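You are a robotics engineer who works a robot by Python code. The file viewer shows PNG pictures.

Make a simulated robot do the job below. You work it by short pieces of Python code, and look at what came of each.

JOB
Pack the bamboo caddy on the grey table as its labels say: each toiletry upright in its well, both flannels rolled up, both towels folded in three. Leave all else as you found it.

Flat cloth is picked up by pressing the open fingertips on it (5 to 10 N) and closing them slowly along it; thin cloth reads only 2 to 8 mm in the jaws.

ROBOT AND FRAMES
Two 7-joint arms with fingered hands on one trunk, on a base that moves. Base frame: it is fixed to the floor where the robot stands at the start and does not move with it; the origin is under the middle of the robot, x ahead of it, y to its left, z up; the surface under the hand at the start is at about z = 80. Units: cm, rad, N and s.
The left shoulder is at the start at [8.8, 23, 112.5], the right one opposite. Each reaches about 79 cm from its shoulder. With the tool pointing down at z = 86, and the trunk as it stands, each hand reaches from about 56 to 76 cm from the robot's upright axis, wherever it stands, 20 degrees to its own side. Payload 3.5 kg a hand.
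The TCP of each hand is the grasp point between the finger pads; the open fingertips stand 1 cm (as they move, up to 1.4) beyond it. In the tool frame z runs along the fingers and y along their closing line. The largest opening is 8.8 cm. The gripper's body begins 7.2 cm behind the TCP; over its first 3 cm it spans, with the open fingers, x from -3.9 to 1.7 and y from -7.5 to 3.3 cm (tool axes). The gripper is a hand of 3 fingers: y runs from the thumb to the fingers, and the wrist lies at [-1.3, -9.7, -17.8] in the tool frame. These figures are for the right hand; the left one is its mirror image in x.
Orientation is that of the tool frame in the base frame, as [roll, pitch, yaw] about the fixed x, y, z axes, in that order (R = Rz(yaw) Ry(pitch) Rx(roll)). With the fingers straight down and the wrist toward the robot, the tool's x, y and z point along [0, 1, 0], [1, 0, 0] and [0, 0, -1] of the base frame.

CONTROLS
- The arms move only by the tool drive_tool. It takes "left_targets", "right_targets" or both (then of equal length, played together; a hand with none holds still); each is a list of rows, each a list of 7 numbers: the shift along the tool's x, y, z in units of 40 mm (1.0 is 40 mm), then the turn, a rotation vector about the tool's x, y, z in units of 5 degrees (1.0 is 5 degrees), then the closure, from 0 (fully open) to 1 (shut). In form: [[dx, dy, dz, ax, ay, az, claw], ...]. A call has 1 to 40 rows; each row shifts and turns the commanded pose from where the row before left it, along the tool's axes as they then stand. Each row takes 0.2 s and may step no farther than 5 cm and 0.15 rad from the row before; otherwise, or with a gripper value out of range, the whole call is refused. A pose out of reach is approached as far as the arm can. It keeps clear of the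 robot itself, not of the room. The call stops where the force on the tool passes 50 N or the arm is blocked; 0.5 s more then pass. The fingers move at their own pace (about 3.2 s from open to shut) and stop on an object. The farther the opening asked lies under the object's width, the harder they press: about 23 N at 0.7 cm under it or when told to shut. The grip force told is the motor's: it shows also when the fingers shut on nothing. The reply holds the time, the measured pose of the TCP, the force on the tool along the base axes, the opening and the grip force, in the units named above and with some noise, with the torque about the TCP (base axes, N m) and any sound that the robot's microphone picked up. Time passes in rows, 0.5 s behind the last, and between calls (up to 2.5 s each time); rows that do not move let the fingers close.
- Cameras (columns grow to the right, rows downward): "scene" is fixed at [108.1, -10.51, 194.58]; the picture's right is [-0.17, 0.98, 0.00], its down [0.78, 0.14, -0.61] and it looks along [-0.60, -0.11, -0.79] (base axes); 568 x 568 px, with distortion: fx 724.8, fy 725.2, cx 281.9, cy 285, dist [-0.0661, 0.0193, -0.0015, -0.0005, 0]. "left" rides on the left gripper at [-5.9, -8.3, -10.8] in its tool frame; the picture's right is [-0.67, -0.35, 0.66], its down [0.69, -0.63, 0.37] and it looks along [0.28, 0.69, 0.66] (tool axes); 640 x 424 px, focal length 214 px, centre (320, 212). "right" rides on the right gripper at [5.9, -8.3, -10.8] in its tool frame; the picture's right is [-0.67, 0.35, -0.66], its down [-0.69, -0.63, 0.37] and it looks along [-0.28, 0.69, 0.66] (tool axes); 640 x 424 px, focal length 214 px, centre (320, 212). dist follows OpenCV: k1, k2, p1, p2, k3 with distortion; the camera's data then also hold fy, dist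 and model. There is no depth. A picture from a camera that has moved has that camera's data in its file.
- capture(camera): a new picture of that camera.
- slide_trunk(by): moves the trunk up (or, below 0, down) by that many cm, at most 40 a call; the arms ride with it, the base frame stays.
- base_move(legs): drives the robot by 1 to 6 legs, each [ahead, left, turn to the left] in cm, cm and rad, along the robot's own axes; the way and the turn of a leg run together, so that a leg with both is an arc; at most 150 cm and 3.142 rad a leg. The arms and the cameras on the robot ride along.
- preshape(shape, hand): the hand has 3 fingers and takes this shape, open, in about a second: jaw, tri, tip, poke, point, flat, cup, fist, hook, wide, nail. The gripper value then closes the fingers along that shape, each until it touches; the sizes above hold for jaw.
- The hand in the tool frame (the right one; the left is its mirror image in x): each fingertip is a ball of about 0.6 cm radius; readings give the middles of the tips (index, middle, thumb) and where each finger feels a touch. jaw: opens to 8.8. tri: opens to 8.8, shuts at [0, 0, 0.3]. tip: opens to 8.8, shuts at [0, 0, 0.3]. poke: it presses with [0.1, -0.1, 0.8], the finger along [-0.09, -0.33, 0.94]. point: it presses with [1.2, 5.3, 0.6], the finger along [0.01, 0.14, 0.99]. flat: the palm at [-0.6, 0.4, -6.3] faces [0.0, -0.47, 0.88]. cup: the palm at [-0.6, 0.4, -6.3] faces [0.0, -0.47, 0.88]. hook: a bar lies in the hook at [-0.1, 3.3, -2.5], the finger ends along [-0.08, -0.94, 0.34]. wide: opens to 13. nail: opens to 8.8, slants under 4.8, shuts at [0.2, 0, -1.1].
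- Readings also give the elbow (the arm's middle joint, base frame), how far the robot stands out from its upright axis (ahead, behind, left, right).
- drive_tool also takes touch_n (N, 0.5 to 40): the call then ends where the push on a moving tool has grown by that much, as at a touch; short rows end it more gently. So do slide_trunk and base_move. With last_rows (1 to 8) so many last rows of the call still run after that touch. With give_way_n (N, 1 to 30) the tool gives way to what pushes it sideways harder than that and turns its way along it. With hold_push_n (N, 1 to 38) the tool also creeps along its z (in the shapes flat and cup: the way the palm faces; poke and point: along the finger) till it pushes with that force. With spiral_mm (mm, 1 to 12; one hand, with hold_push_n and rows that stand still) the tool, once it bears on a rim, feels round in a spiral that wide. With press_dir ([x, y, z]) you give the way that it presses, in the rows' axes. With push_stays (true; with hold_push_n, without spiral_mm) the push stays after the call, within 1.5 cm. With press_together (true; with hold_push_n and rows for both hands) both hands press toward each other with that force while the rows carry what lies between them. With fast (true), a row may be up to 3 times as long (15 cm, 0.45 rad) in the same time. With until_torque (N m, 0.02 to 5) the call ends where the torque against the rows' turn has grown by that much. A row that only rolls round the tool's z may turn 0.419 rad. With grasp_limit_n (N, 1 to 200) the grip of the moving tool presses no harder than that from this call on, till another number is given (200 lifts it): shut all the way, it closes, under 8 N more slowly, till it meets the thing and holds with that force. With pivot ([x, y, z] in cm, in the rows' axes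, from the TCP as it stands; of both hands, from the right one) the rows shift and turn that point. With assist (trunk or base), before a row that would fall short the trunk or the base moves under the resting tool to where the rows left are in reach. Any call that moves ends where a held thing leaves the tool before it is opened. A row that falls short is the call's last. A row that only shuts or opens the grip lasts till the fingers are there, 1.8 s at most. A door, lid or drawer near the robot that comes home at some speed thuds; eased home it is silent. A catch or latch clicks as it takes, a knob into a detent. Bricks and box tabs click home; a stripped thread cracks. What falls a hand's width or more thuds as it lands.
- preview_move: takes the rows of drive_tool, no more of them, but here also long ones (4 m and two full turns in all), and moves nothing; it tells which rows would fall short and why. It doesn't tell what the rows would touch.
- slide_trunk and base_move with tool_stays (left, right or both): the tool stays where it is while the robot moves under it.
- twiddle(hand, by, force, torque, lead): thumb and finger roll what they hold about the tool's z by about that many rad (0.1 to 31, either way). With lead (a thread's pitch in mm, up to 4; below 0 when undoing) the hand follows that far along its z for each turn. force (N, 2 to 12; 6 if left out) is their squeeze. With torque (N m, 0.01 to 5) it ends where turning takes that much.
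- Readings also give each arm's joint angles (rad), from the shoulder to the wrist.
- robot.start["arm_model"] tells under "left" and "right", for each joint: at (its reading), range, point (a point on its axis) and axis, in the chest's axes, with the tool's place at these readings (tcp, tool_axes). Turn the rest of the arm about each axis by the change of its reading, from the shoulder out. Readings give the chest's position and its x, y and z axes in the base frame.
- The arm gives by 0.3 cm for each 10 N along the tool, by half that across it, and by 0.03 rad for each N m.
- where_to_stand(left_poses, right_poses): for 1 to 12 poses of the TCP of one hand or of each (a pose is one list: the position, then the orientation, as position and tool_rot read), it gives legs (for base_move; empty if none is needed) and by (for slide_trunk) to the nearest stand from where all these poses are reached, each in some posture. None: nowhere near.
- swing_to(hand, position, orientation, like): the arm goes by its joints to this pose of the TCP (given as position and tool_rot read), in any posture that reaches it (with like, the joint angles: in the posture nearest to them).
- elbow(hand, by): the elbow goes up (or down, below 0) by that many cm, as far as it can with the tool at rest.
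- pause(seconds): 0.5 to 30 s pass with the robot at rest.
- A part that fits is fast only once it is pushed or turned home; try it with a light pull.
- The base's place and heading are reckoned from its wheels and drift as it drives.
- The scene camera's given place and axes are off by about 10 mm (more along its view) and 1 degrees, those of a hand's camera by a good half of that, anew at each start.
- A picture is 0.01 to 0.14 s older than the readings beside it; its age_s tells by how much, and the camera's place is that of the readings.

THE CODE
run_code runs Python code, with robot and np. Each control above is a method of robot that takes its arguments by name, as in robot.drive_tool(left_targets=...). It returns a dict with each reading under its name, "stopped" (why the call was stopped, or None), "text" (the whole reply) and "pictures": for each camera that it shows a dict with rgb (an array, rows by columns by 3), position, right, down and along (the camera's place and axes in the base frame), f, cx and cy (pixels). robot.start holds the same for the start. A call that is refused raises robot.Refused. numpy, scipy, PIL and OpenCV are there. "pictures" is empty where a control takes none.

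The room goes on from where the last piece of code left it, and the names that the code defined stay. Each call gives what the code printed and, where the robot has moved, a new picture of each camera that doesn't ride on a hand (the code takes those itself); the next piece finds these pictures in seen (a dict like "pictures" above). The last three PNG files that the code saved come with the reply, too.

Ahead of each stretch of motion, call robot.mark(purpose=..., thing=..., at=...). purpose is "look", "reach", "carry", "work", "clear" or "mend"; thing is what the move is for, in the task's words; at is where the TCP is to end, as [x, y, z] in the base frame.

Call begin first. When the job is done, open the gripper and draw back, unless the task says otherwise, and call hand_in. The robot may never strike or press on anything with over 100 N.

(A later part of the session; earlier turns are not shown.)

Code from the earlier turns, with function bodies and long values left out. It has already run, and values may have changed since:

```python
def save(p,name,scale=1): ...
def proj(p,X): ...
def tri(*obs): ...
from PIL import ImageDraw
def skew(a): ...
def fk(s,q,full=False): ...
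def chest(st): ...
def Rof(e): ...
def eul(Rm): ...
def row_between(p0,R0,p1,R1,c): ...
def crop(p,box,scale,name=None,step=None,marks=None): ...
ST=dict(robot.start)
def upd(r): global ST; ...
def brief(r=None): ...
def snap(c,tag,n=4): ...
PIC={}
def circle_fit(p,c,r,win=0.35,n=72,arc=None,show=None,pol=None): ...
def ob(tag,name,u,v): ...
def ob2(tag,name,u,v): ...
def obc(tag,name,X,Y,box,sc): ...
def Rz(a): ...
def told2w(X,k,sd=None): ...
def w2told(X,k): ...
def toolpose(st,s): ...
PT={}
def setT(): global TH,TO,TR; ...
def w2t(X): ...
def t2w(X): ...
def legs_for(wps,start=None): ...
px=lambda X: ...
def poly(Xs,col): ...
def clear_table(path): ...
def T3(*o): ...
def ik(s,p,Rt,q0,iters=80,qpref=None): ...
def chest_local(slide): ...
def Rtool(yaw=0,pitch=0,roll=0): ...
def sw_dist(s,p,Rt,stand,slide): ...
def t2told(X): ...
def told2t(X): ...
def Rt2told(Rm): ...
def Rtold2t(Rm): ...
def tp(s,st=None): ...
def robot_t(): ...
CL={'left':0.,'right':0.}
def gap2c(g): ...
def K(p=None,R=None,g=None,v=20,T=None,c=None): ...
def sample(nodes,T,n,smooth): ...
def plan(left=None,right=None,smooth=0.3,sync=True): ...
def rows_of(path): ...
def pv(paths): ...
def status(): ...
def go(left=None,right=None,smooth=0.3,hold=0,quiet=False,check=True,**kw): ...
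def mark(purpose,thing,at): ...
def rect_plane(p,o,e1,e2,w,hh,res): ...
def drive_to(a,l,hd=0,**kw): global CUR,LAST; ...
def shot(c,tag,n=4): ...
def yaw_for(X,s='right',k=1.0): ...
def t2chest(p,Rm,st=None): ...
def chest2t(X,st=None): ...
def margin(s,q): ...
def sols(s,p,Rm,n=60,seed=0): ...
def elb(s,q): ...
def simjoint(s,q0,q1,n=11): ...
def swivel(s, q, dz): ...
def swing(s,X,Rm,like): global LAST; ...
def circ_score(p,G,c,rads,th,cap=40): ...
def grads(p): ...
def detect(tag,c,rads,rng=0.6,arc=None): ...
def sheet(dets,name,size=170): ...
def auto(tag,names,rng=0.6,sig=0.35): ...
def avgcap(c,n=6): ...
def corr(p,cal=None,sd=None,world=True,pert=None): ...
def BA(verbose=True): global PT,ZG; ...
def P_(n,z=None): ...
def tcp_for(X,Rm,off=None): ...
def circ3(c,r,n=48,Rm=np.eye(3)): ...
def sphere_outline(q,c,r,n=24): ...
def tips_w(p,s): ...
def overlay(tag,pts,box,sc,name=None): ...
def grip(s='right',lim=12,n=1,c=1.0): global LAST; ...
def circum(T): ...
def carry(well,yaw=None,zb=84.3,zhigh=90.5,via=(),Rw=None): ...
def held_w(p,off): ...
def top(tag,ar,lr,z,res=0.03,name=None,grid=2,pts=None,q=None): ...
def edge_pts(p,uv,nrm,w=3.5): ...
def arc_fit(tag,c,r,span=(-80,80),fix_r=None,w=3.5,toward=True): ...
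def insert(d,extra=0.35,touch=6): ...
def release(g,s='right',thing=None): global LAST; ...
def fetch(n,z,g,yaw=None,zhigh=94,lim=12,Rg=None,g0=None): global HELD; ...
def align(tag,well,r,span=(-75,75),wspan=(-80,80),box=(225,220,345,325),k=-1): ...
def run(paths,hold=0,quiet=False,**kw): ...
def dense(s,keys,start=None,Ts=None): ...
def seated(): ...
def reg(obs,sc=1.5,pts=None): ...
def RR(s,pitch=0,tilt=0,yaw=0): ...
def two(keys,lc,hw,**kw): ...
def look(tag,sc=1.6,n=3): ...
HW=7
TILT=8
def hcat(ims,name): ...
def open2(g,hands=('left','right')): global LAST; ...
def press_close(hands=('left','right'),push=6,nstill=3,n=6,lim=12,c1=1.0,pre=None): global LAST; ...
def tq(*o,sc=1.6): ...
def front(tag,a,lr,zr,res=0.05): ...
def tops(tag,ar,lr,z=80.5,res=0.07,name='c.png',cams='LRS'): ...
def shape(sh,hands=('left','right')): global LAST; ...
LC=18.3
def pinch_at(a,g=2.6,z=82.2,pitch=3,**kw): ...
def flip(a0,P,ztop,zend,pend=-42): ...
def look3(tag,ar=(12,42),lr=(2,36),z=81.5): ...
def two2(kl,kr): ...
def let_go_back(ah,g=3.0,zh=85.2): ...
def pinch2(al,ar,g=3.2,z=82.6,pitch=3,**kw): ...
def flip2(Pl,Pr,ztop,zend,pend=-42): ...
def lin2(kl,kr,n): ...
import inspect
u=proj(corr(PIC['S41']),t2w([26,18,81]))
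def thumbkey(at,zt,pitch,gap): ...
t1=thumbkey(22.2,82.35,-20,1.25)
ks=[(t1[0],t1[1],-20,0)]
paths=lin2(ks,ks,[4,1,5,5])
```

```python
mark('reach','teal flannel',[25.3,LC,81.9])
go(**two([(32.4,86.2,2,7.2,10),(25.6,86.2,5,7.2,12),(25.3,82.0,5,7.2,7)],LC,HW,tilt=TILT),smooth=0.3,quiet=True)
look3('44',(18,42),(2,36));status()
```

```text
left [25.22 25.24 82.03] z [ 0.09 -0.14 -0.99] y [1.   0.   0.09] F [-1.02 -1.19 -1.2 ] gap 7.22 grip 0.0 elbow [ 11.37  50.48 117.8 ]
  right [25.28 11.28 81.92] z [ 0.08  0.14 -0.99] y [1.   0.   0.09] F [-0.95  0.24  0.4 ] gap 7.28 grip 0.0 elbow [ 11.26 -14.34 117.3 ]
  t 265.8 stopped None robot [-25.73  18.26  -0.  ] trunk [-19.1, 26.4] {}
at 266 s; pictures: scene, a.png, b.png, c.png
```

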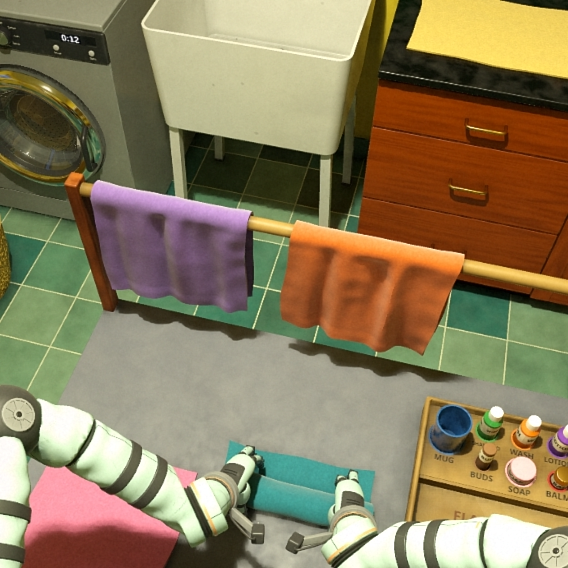

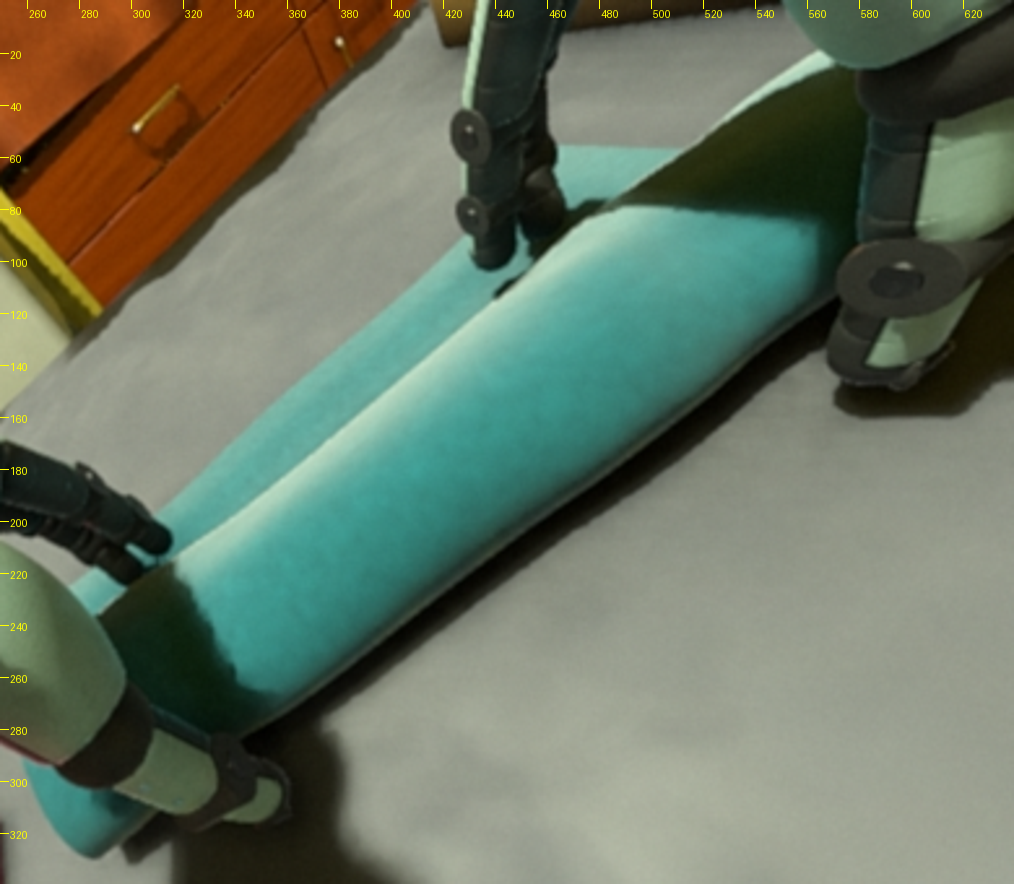

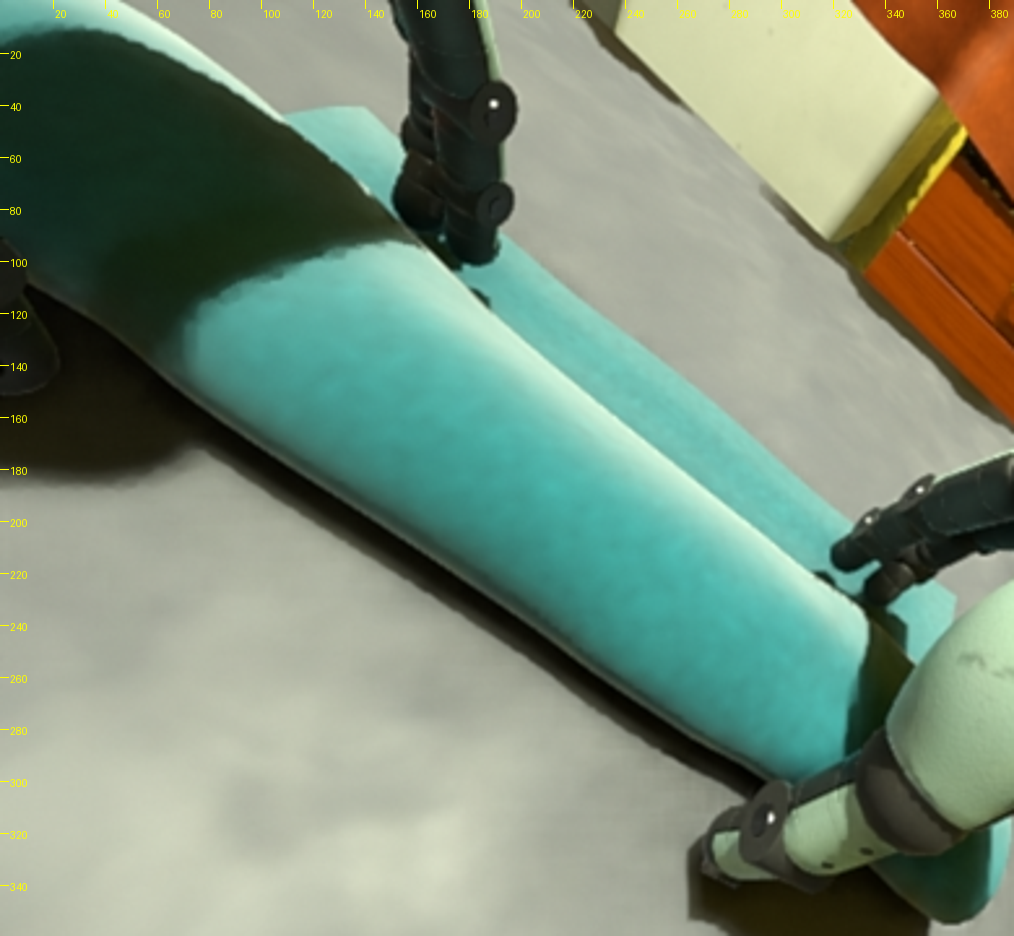

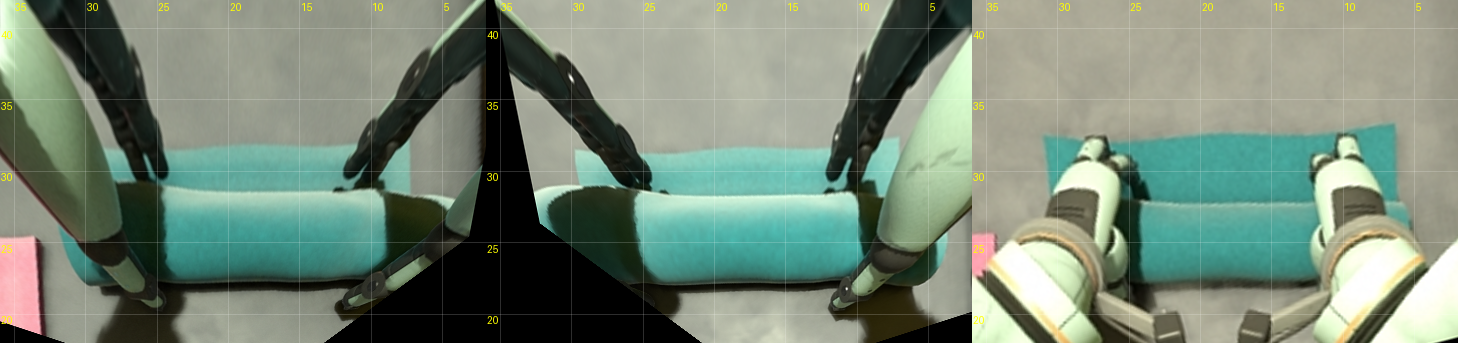

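```python
mark('work','teal flannel',[25.4,LC,81.8])
ks=[(25.3,81.85,5,5.6),(25.45,81.8,8,1.2),(25.45,81.8,8,0)]
run(lin2(ks,ks,[3,8,1]),grasp_limit_n=8)
look3('45',(18,42),(2,36))
```

```text
left [25.46 25.27 81.76] z [ 0.13 -0.14 -0.98] y [0.99 0.   0.13] F [ 0.07 -2.22 -1.2 ] gap 1.23 grip 8.0 elbow [ 11.48  50.4  117.1 ]
  right [25.5  11.37 81.84] z [ 0.14  0.13 -0.98] y [ 0.99 -0.    0.14] F [-1.99  1.59  1.7 ] gap 0.98 grip 8.1 elbow [ 11.49 -13.9  116.9 ]
  t 269.0 stopped None robot [-25.73  18.26  -0.  ] trunk [-19.1, 26.4] {}
at 269 s; pictures: scene, a.png, b.png, c.png
```

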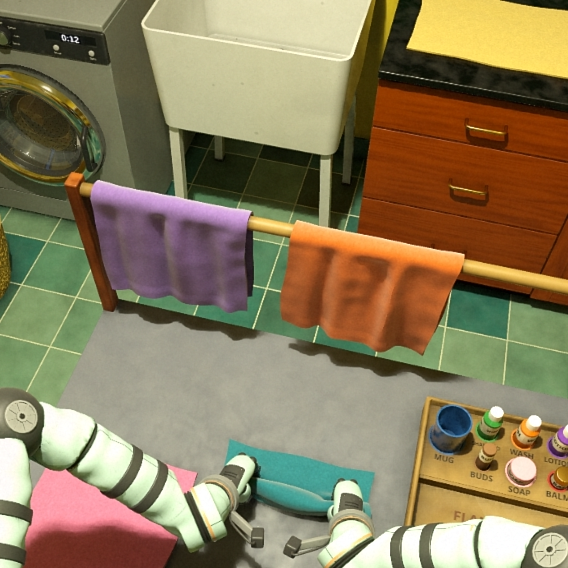

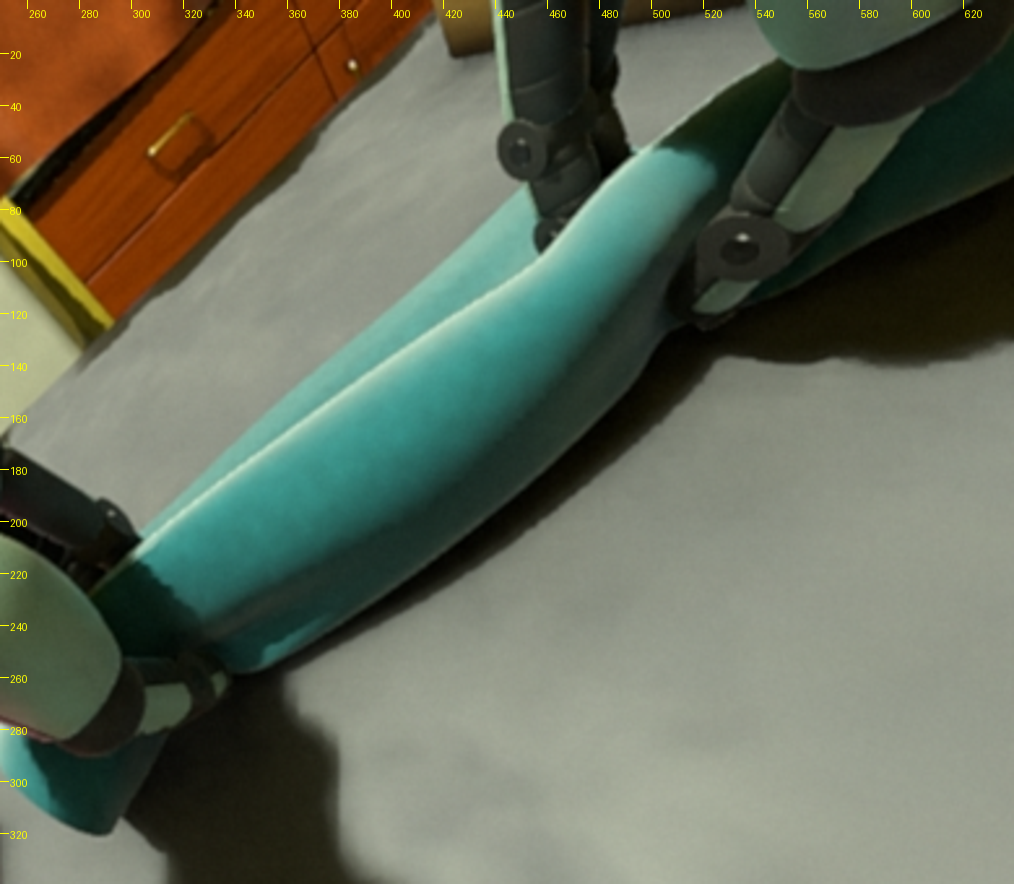

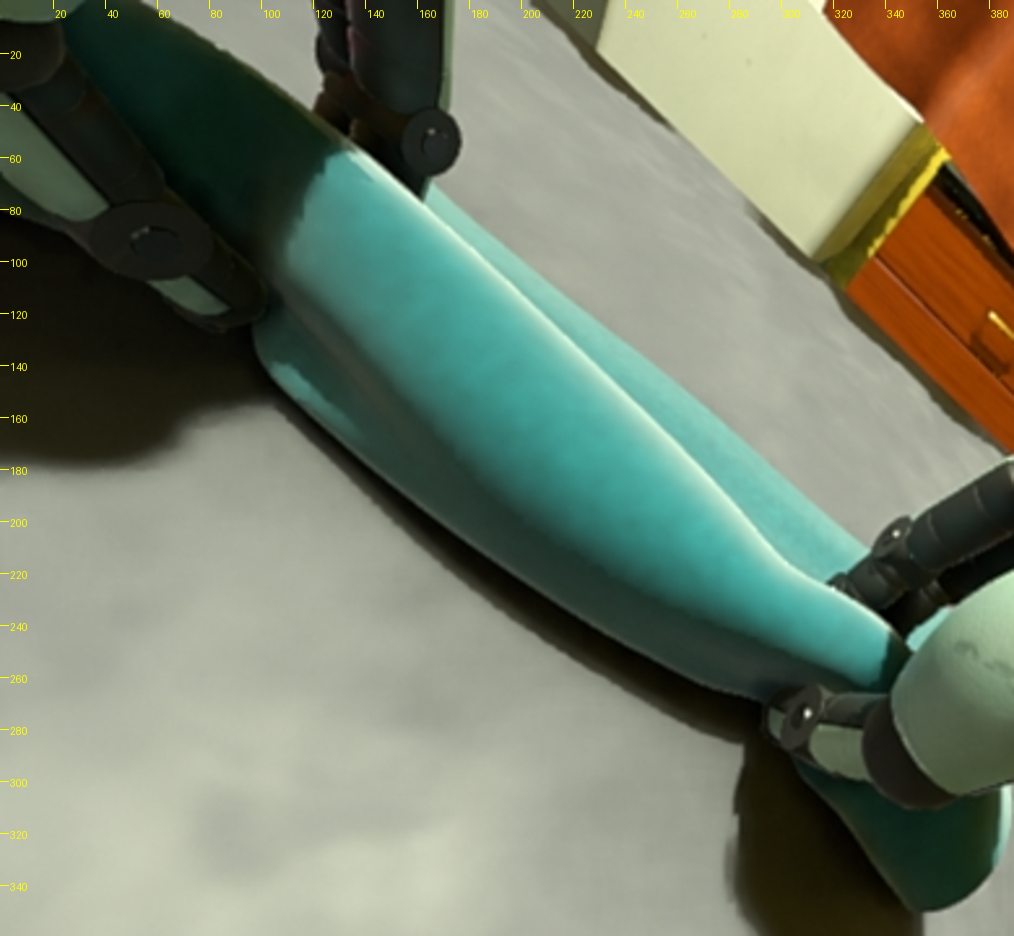

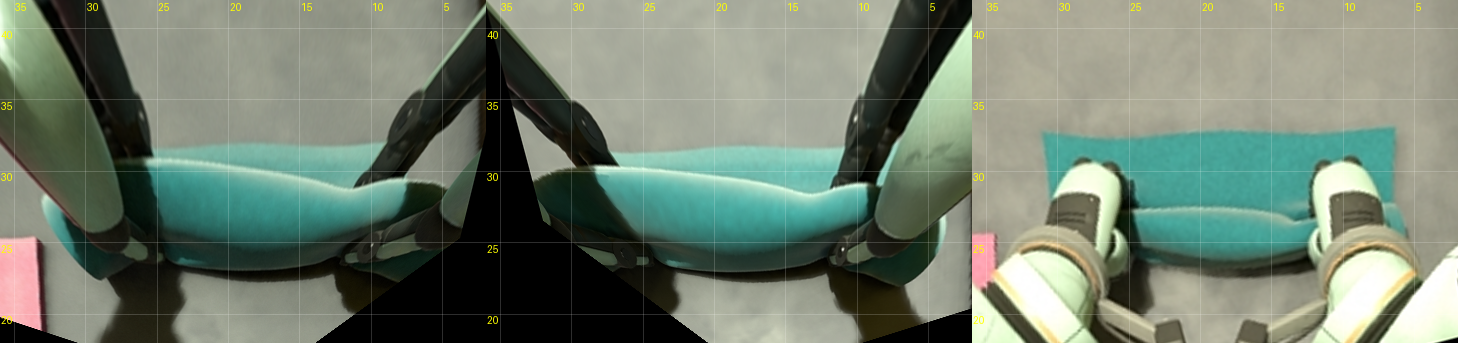

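```python
shot('scene','S45',8)
crop(PIC['S45'],(215,425,395,545),6,'a.png',20)
crop(PIC['R45'],(230,170,400,360),5,'b.png',20)
crop(PIC['L45'],(400,0,640,170),4,'c.png',20)
print({k:v for k,v in ST.items() if 'tip' in k or 'touch' in k})
```

```text
{'left_fingertips': [[-0.54, 0.66, 0.32], [0.93, 0.93, 0.22], [-0.04, -1.2, 0.14]], 'right_fingertips': [[0.5, 0.74, 0.3], [-0.94, 0.84, 0.25], [0.14, -1.36, 0.22]], 'right_touch': [[0.51, 2.55, 0.29], [-0.77, 2.37, 0.34], [0.03, -3.03, 0.31]]}
at 269 s; pictures: a.png, b.png, c.png
```

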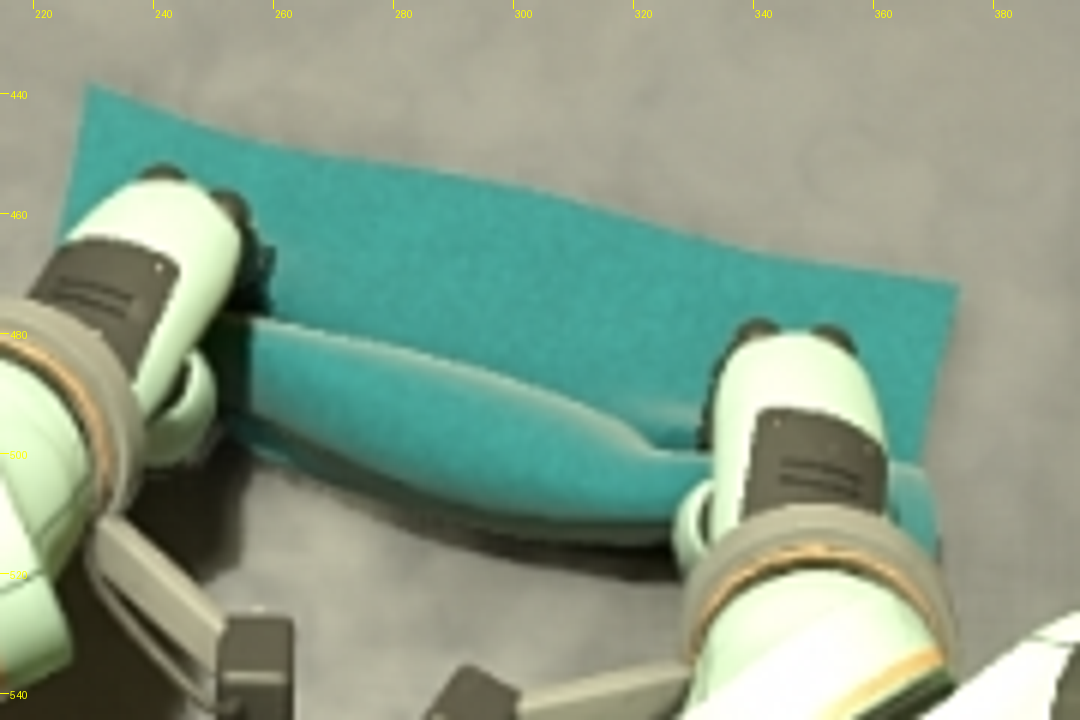

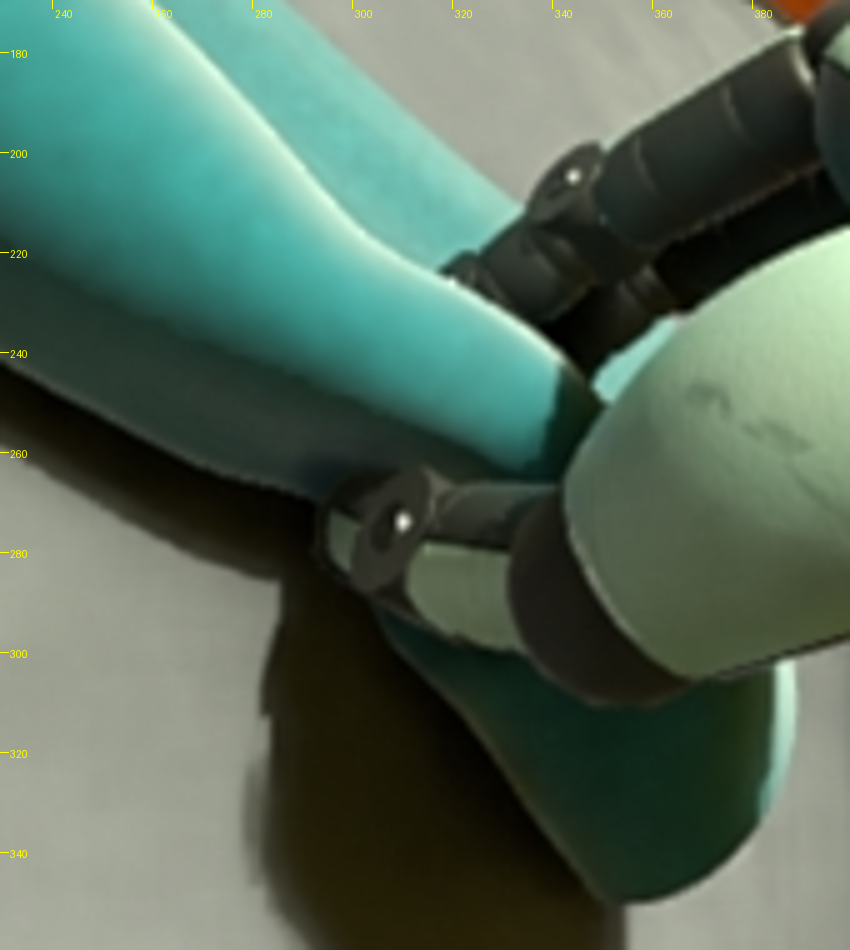

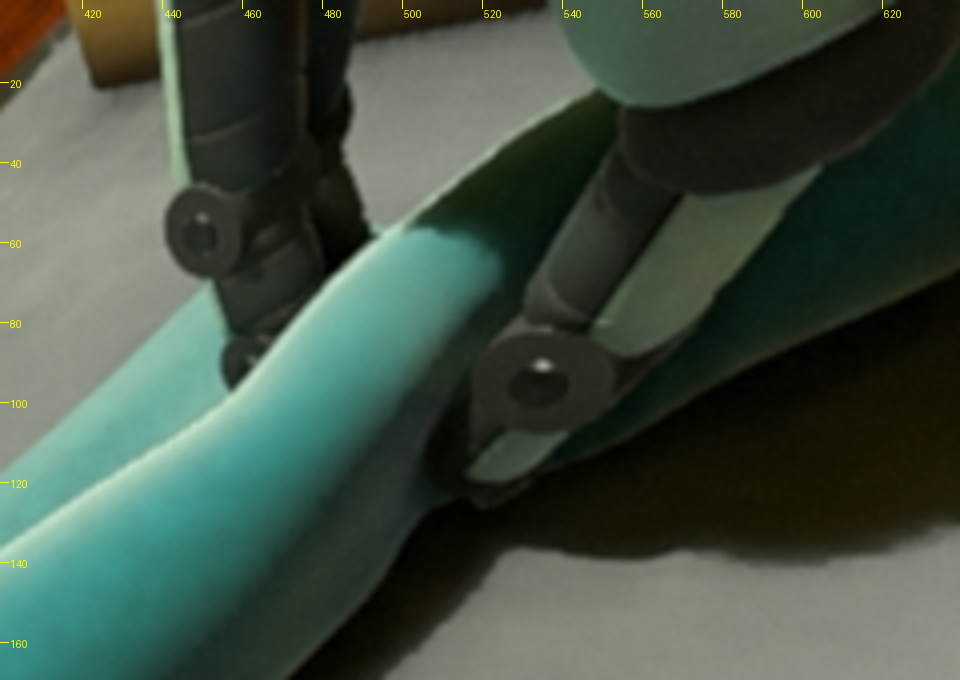

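```python
def layfwd(al,ar,z0=80.3,n=(5,1,5,5),gend=6.8):
    out=[]
    for a0 in(al,ar):
        t1=thumbkey(a0,z0+2.4,-24,1.2);ks=[(t1[0],t1[1],-24,0)]
        for at,zt,pt,g in[(a0+.1,z0+2.4,-20,1.6),(a0+.7,z0+2.5,-7,4.2),(a0+1.5,z0+2.6,0,gend)]:
            t=thumbkey(at,zt,pt,g);ks.append((t[0],t[1],pt,g))
        out.append(ks)
    paths=lin2(out[0],out[1],n);t=pv(paths)['text'];assert t.startswith('every row'),t
    run(paths)
mark('work','teal flannel',[31.3,LC,83.3])
layfwd(25.7,26.0)
look3('46',(18,42),(2,36))
```

```text
left [31.29 25.42 83.33] z [ 0.   -0.14 -0.99] y [1. 0. 0.] F [-0.62 -2.34 -0.2 ] gap 6.83 grip 0.2 elbow [ 11.39  47.95 120.5 ]
  right [31.58 11.27 83.34] z [ 0.    0.14 -0.99] y [1. 0. 0.] F [-1.61  1.15  0.  ] gap 7.0 grip 0.1 elbow [ 11.4  -11.58 120.2 ]
  t 272.8 stopped None robot [-25.73  18.26  -0.  ] trunk [-19.1, 26.4] {}
at 273 s; pictures: scene, a.png, b.png, c.png
```

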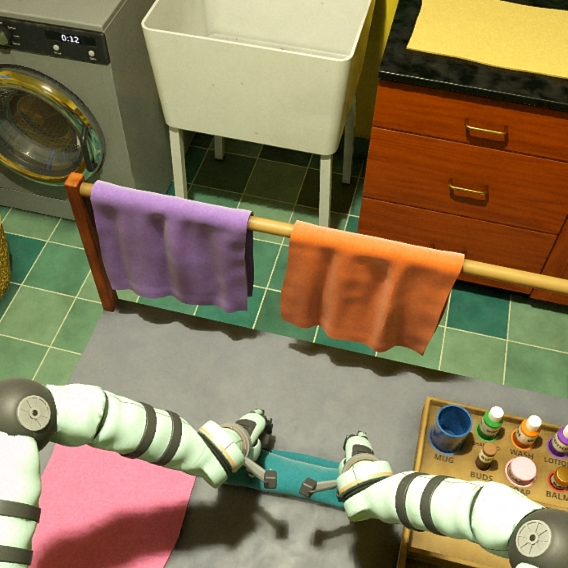

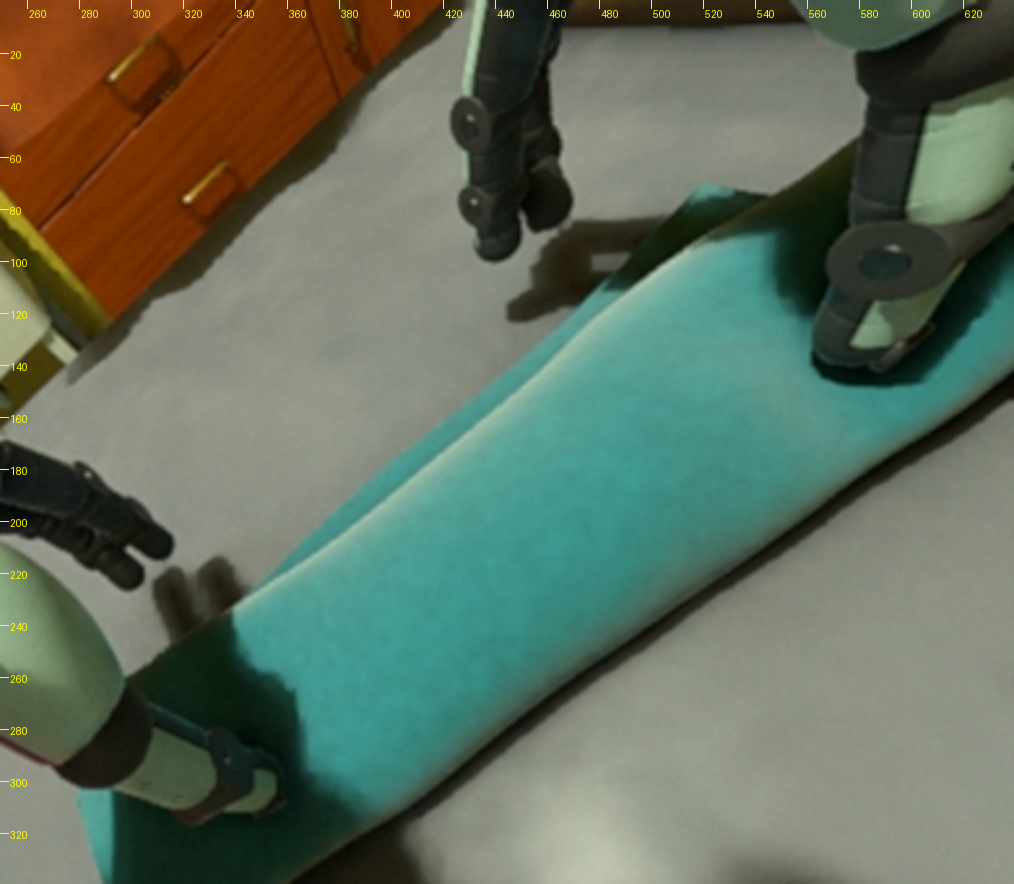

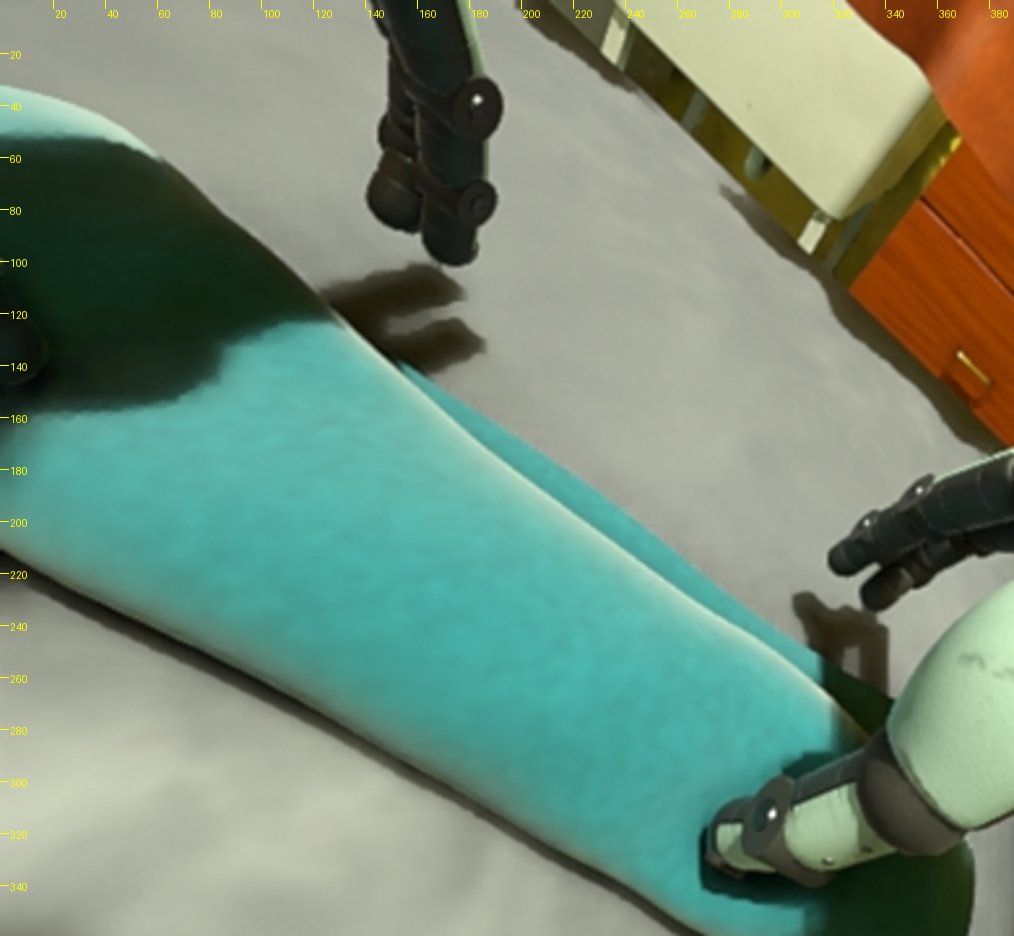

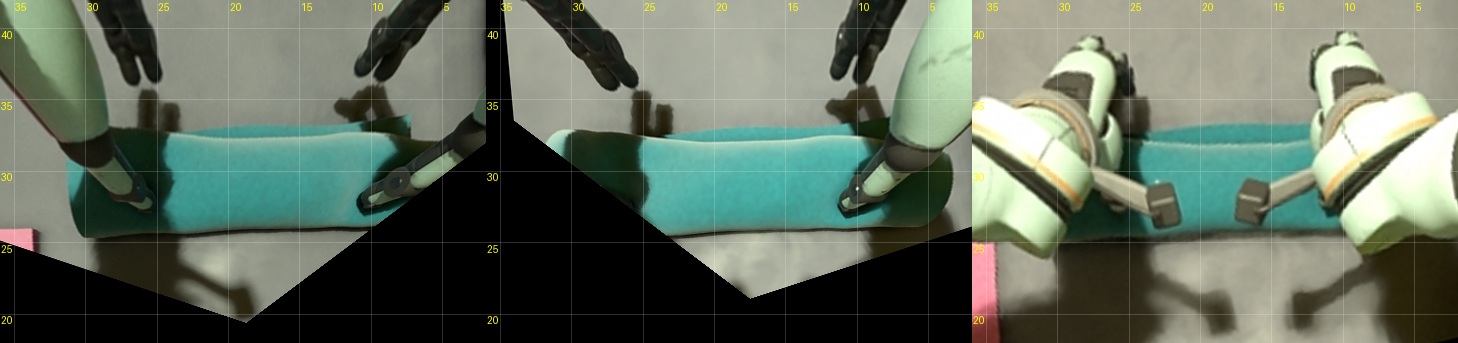

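```python
def reach_test(keys,lc=None,hw=None,tilt=None):
    lc=LC if lc is None else lc;hw=hw or HW;tilt=TILT if tilt is None else tilt
    paths={}
    for s,sg in(('left',1),('right',-1)):
        p,Rm=tp(s);paths[s]=[(p,Rm,CL[s])]+[(np.array([k[0],lc+sg*hw,k[1]]),RR(s,k[2],tilt),CL[s]) for k in keys]
    return pv(paths)['text']
a0=robot_t()[0]
for rel in(33,34,35,36,37,38):
    print(rel,reach_test([(a0+50,88,0),(a0+rel,86,3),(a0+rel,81.3,3),(a0+rel+2,85,-15),(a0+rel+6,82.5,-42)])[:150].replace('\n',' | '))
for rel in(58,60,61,62,63):
    print(rel,reach_test([(a0+rel-9,85,0),(a0+rel-4,85,-30),(a0+rel,82.7,-42)])[:150].replace('\n',' | '))
print({k:w2t(v) for k,v in PT.items() if 'pink' in k})
```

```text
33 left hand would fall short: row 2, 3 (row 2: joint 4, 7 at its end (1 is at the shoulder); short by 3.8 cm and 0.017 rad; another posture of the arm r
34 left hand would fall short: row 2 (row 2: joint 4, 7 at its end (1 is at the shoulder); short by 2.8 cm and 0.017 rad; another posture of the arm reac
35 left hand would fall short: row 2 (row 2: joint 4, 7 at its end (1 is at the shoulder); short by 1.8 cm and 0.0 rad; another posture of the arm reache
36 every row is in reach | left fingertips at the last pose, as now bent (base frame): [[67.4, -15.9, 79.7], [67.3, -17.3, 79.5], [73.2, -17.4, 84.9]] | righ
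37 every row is in reach | left fingertips at the last pose, as now bent (base frame): [[66.4, -15.8, 79.7], [66.3, -17.2, 79.5], [72.2, -17.2, 84.9]] | righ
38 every row is in reach | left fingertips at the last pose, as now bent (base frame): [[65.5, -15.6, 79.7], [65.4, -17.0, 79.5], [71.2, -17.1, 84.9]] | righ
58 every row is in reach | left fingertips at the last pose, as now bent (base frame): [[51.6, -13.3, 79.9], [51.5, -14.7, 79.8], [57.4, -14.7, 85.1]] | righ
60 every row is in reach | left fingertips at the last pose, as now bent (base frame): [[49.7, -12.9, 79.9], [49.6, -14.3, 79.8], [55.4, -14.4, 85.1]] | righ
61 every row is in reach | left fingertips at the last pose, as now bent (base frame): [[48.7, -12.8, 79.9], [48.6, -14.2, 79.8], [54.5, -14.2, 85.1]] | righ
62 left hand would fall short: row 3 (row 3: the arm is stretched; short by 0.6 cm and 0.017 rad; the last pose is in reach with the trunk moved by -10.0
63 left hand would fall short: row 3 (row 3: the arm is stretched; short by 1.1 cm and 0.052 rad; the last pose is in reach with the trunk moved by -15.0
{'pinkNL': array([26.05, 34.62, 80.43]), 'pinkNR': array([26.35, 59.48, 80.43]), 'pinkFL': array([ 0.71, 35.28, 80.43]), 'pinkFR': array([ 1.1 , 60.07, 80.43])}
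at 273 s; pictures: scene
```

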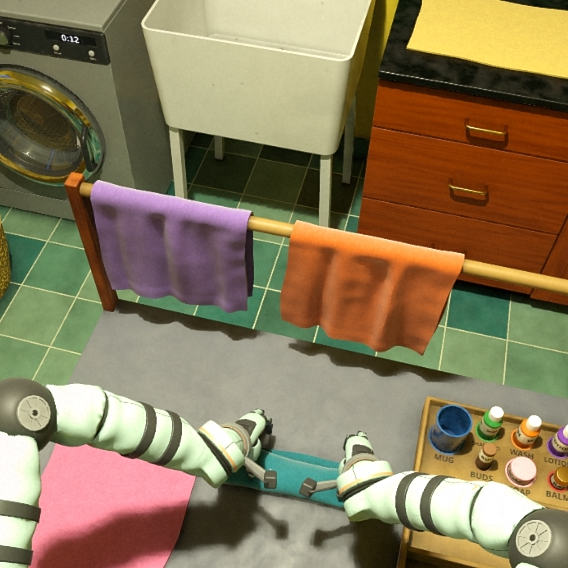

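```python
mark('clear','teal flannel',[29,LC,90])
go(**two([(31.4,86.8,0,6.8,9),(28.5,90,2,5,12)],LC,HW,tilt=TILT),smooth=0.25,quiet=True)
look('47a');tops('47a',(18,42),(2,36),81.5,name='c.png')
mark('reach','pink flannel',[19.7,47.4,90])
drive_to(-34.5,47.4)
look('47')
```

```text
[[-8.82, 29.13, 0.0034]]
  left [19.65 54.35 89.98] z [ 0.03 -0.14 -0.99] y [ 1.   -0.    0.04] F [ 0.56 -0.31  0.8 ] gap 5.04 grip 0.1 elbow [  0.38  77.73 125.9 ]
  right [19.65 40.38 90.07] z [ 0.04  0.14 -0.99] y [ 1.   -0.    0.04] F [-0.15  2.1   0.8 ] gap 4.93 grip 0.0 elbow [  0.34  15.46 125.2 ]
  t 276.2 stopped None robot [-35.22  47.23   0.  ] trunk [-19.1, 26.4] {}
at 276 s; pictures: scene, c.png, a.png, b.png
```

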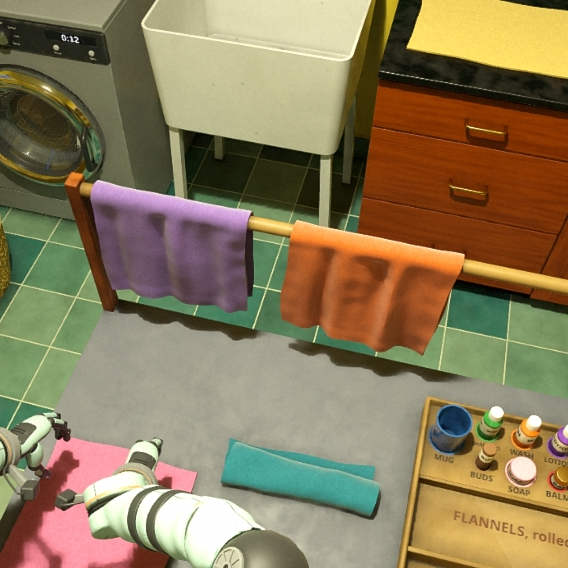

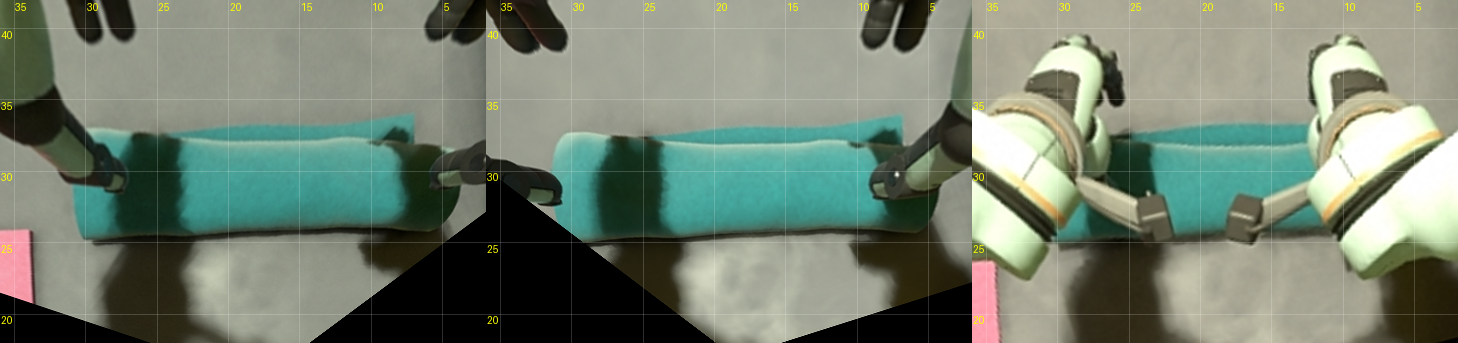

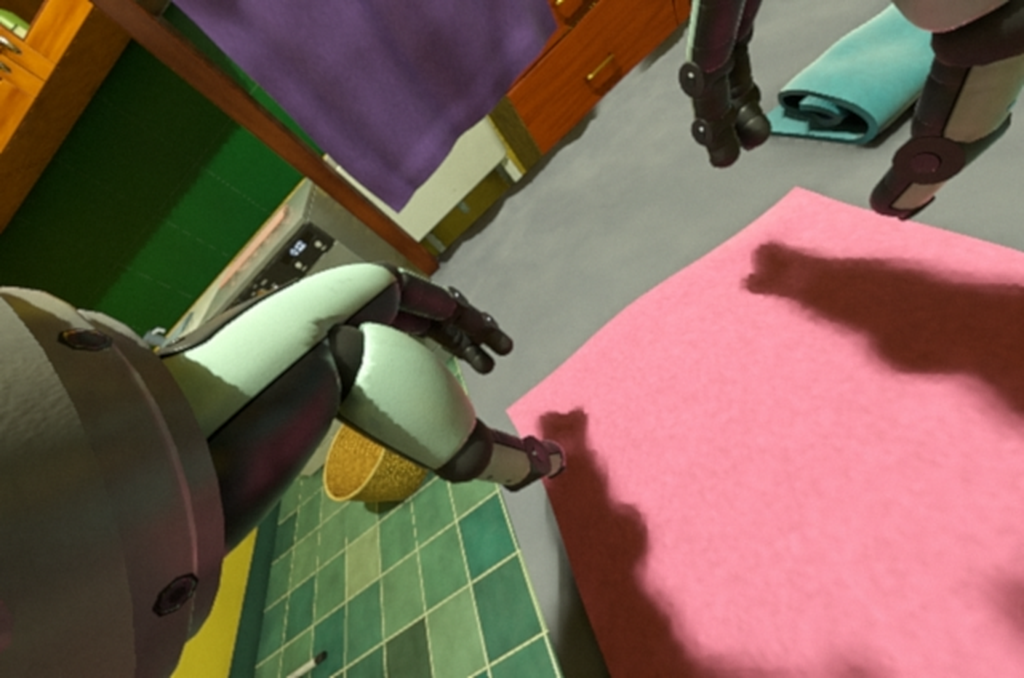

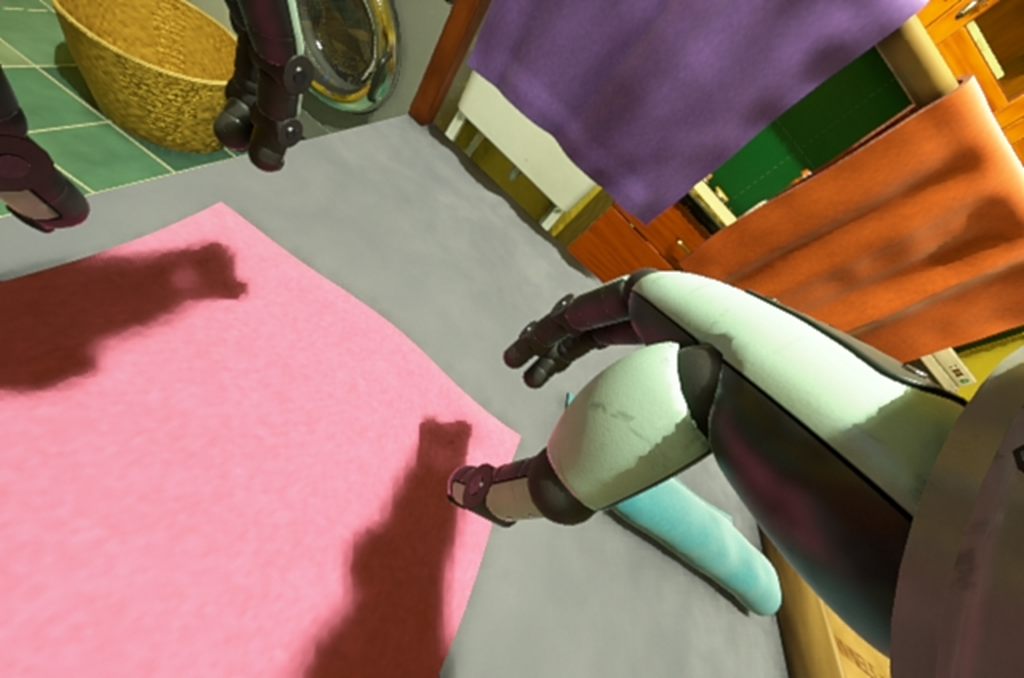

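```python
reg([('L47','pinkNL',797,186),('L47','pinkNR',507,410),('R47','pinkNR',220,202),('R47','pinkNL',521,436)],sc=1.6)
shot('left','L47',12)
def side(tag,l,ar,zr,res=0.02):
    q=corr(PIC[tag]);im=rect_plane(q,[ar[0],l,zr[1]],[1,0,0],[0,0,-1],ar[1]-ar[0],zr[1]-zr[0],res);d=ImageDraw.Draw(im,'RGBA')
    for z in range(int(np.ceil(zr[0])),int(zr[1])+1): y=(zr[1]-z)/res;d.line([(0,y),(im.width,y)],fill=(255,255,255,35));d.text((1,y),'%g'%z,fill=(255,255,0,255))
    for a in range(int(np.ceil(ar[0])),int(ar[1])+1): x=(a-ar[0])/res;d.line([(x,0),(x,im.height)],fill=(255,255,255,35));d.text((x+1,1),'%g'%a,fill=(255,255,0,255))
    return im
side('L47',30.6,(22,36),(79,86),0.015).save('a.png')
crop(PIC['L47'],(470,30,570,105),10,'b.png')
```

```text
shift [ 0.09 -0.35  0.  ] res [-0.8  2.5  0.4  1.8  2.7  1.3 -0.3  0.4] robot [-35.34  47.57   0.  ]
at 276 s; pictures: a.png, b.png
```

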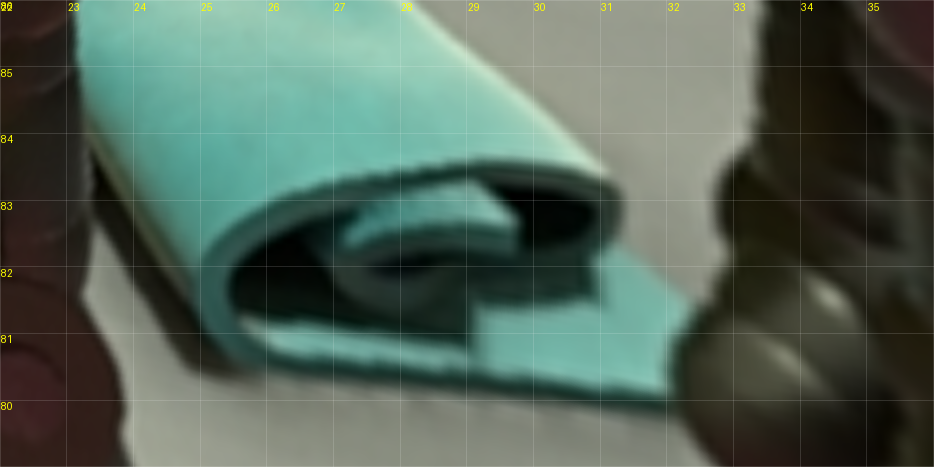

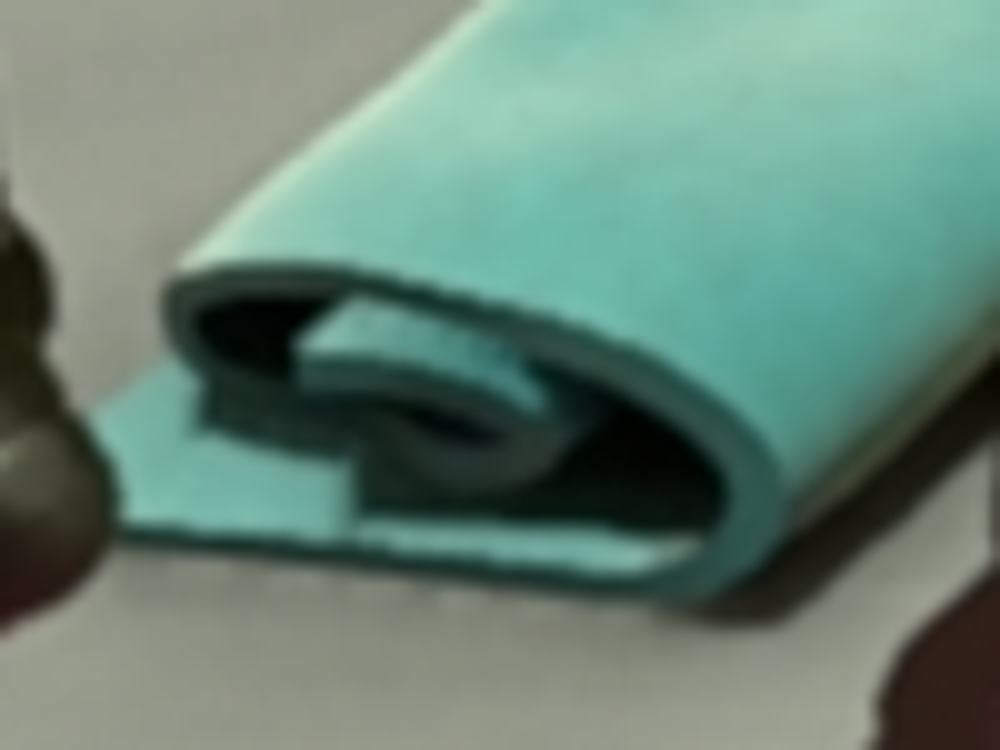

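```python
LC=47.5
mark('reach','pink flannel',[2.4,LC,83.5])
go(**two([(4.0,86.5,3,3.0,18),(2.4,83.6,3,3.0,10)],LC,HW,tilt=TILT),smooth=0.3)
look('48');tops('48',(-6,14),(32,63),80.6,res=0.05,cams='LR')
```

```text
  left [ 2.45 54.23 83.66] z [ 0.05 -0.14 -0.99] y [1.   0.   0.05] F [ 0.35 -1.46  0.1 ] gap 3.02 grip 0.1 elbow [  2.66  79.85 115.6 ]
  right [ 2.46 40.28 83.64] z [ 0.05  0.14 -0.99] y [ 1.   -0.    0.05] F [-0.73  1.9   2.2 ] gap 3.08 grip 0.1 elbow [  2.47  14.19 115.3 ]
  t 278.3 stopped None robot [-35.35  47.56   0.  ] trunk [-19.1, 26.4] {}
at 278 s; pictures: scene, a.png, b.png, c.png
```

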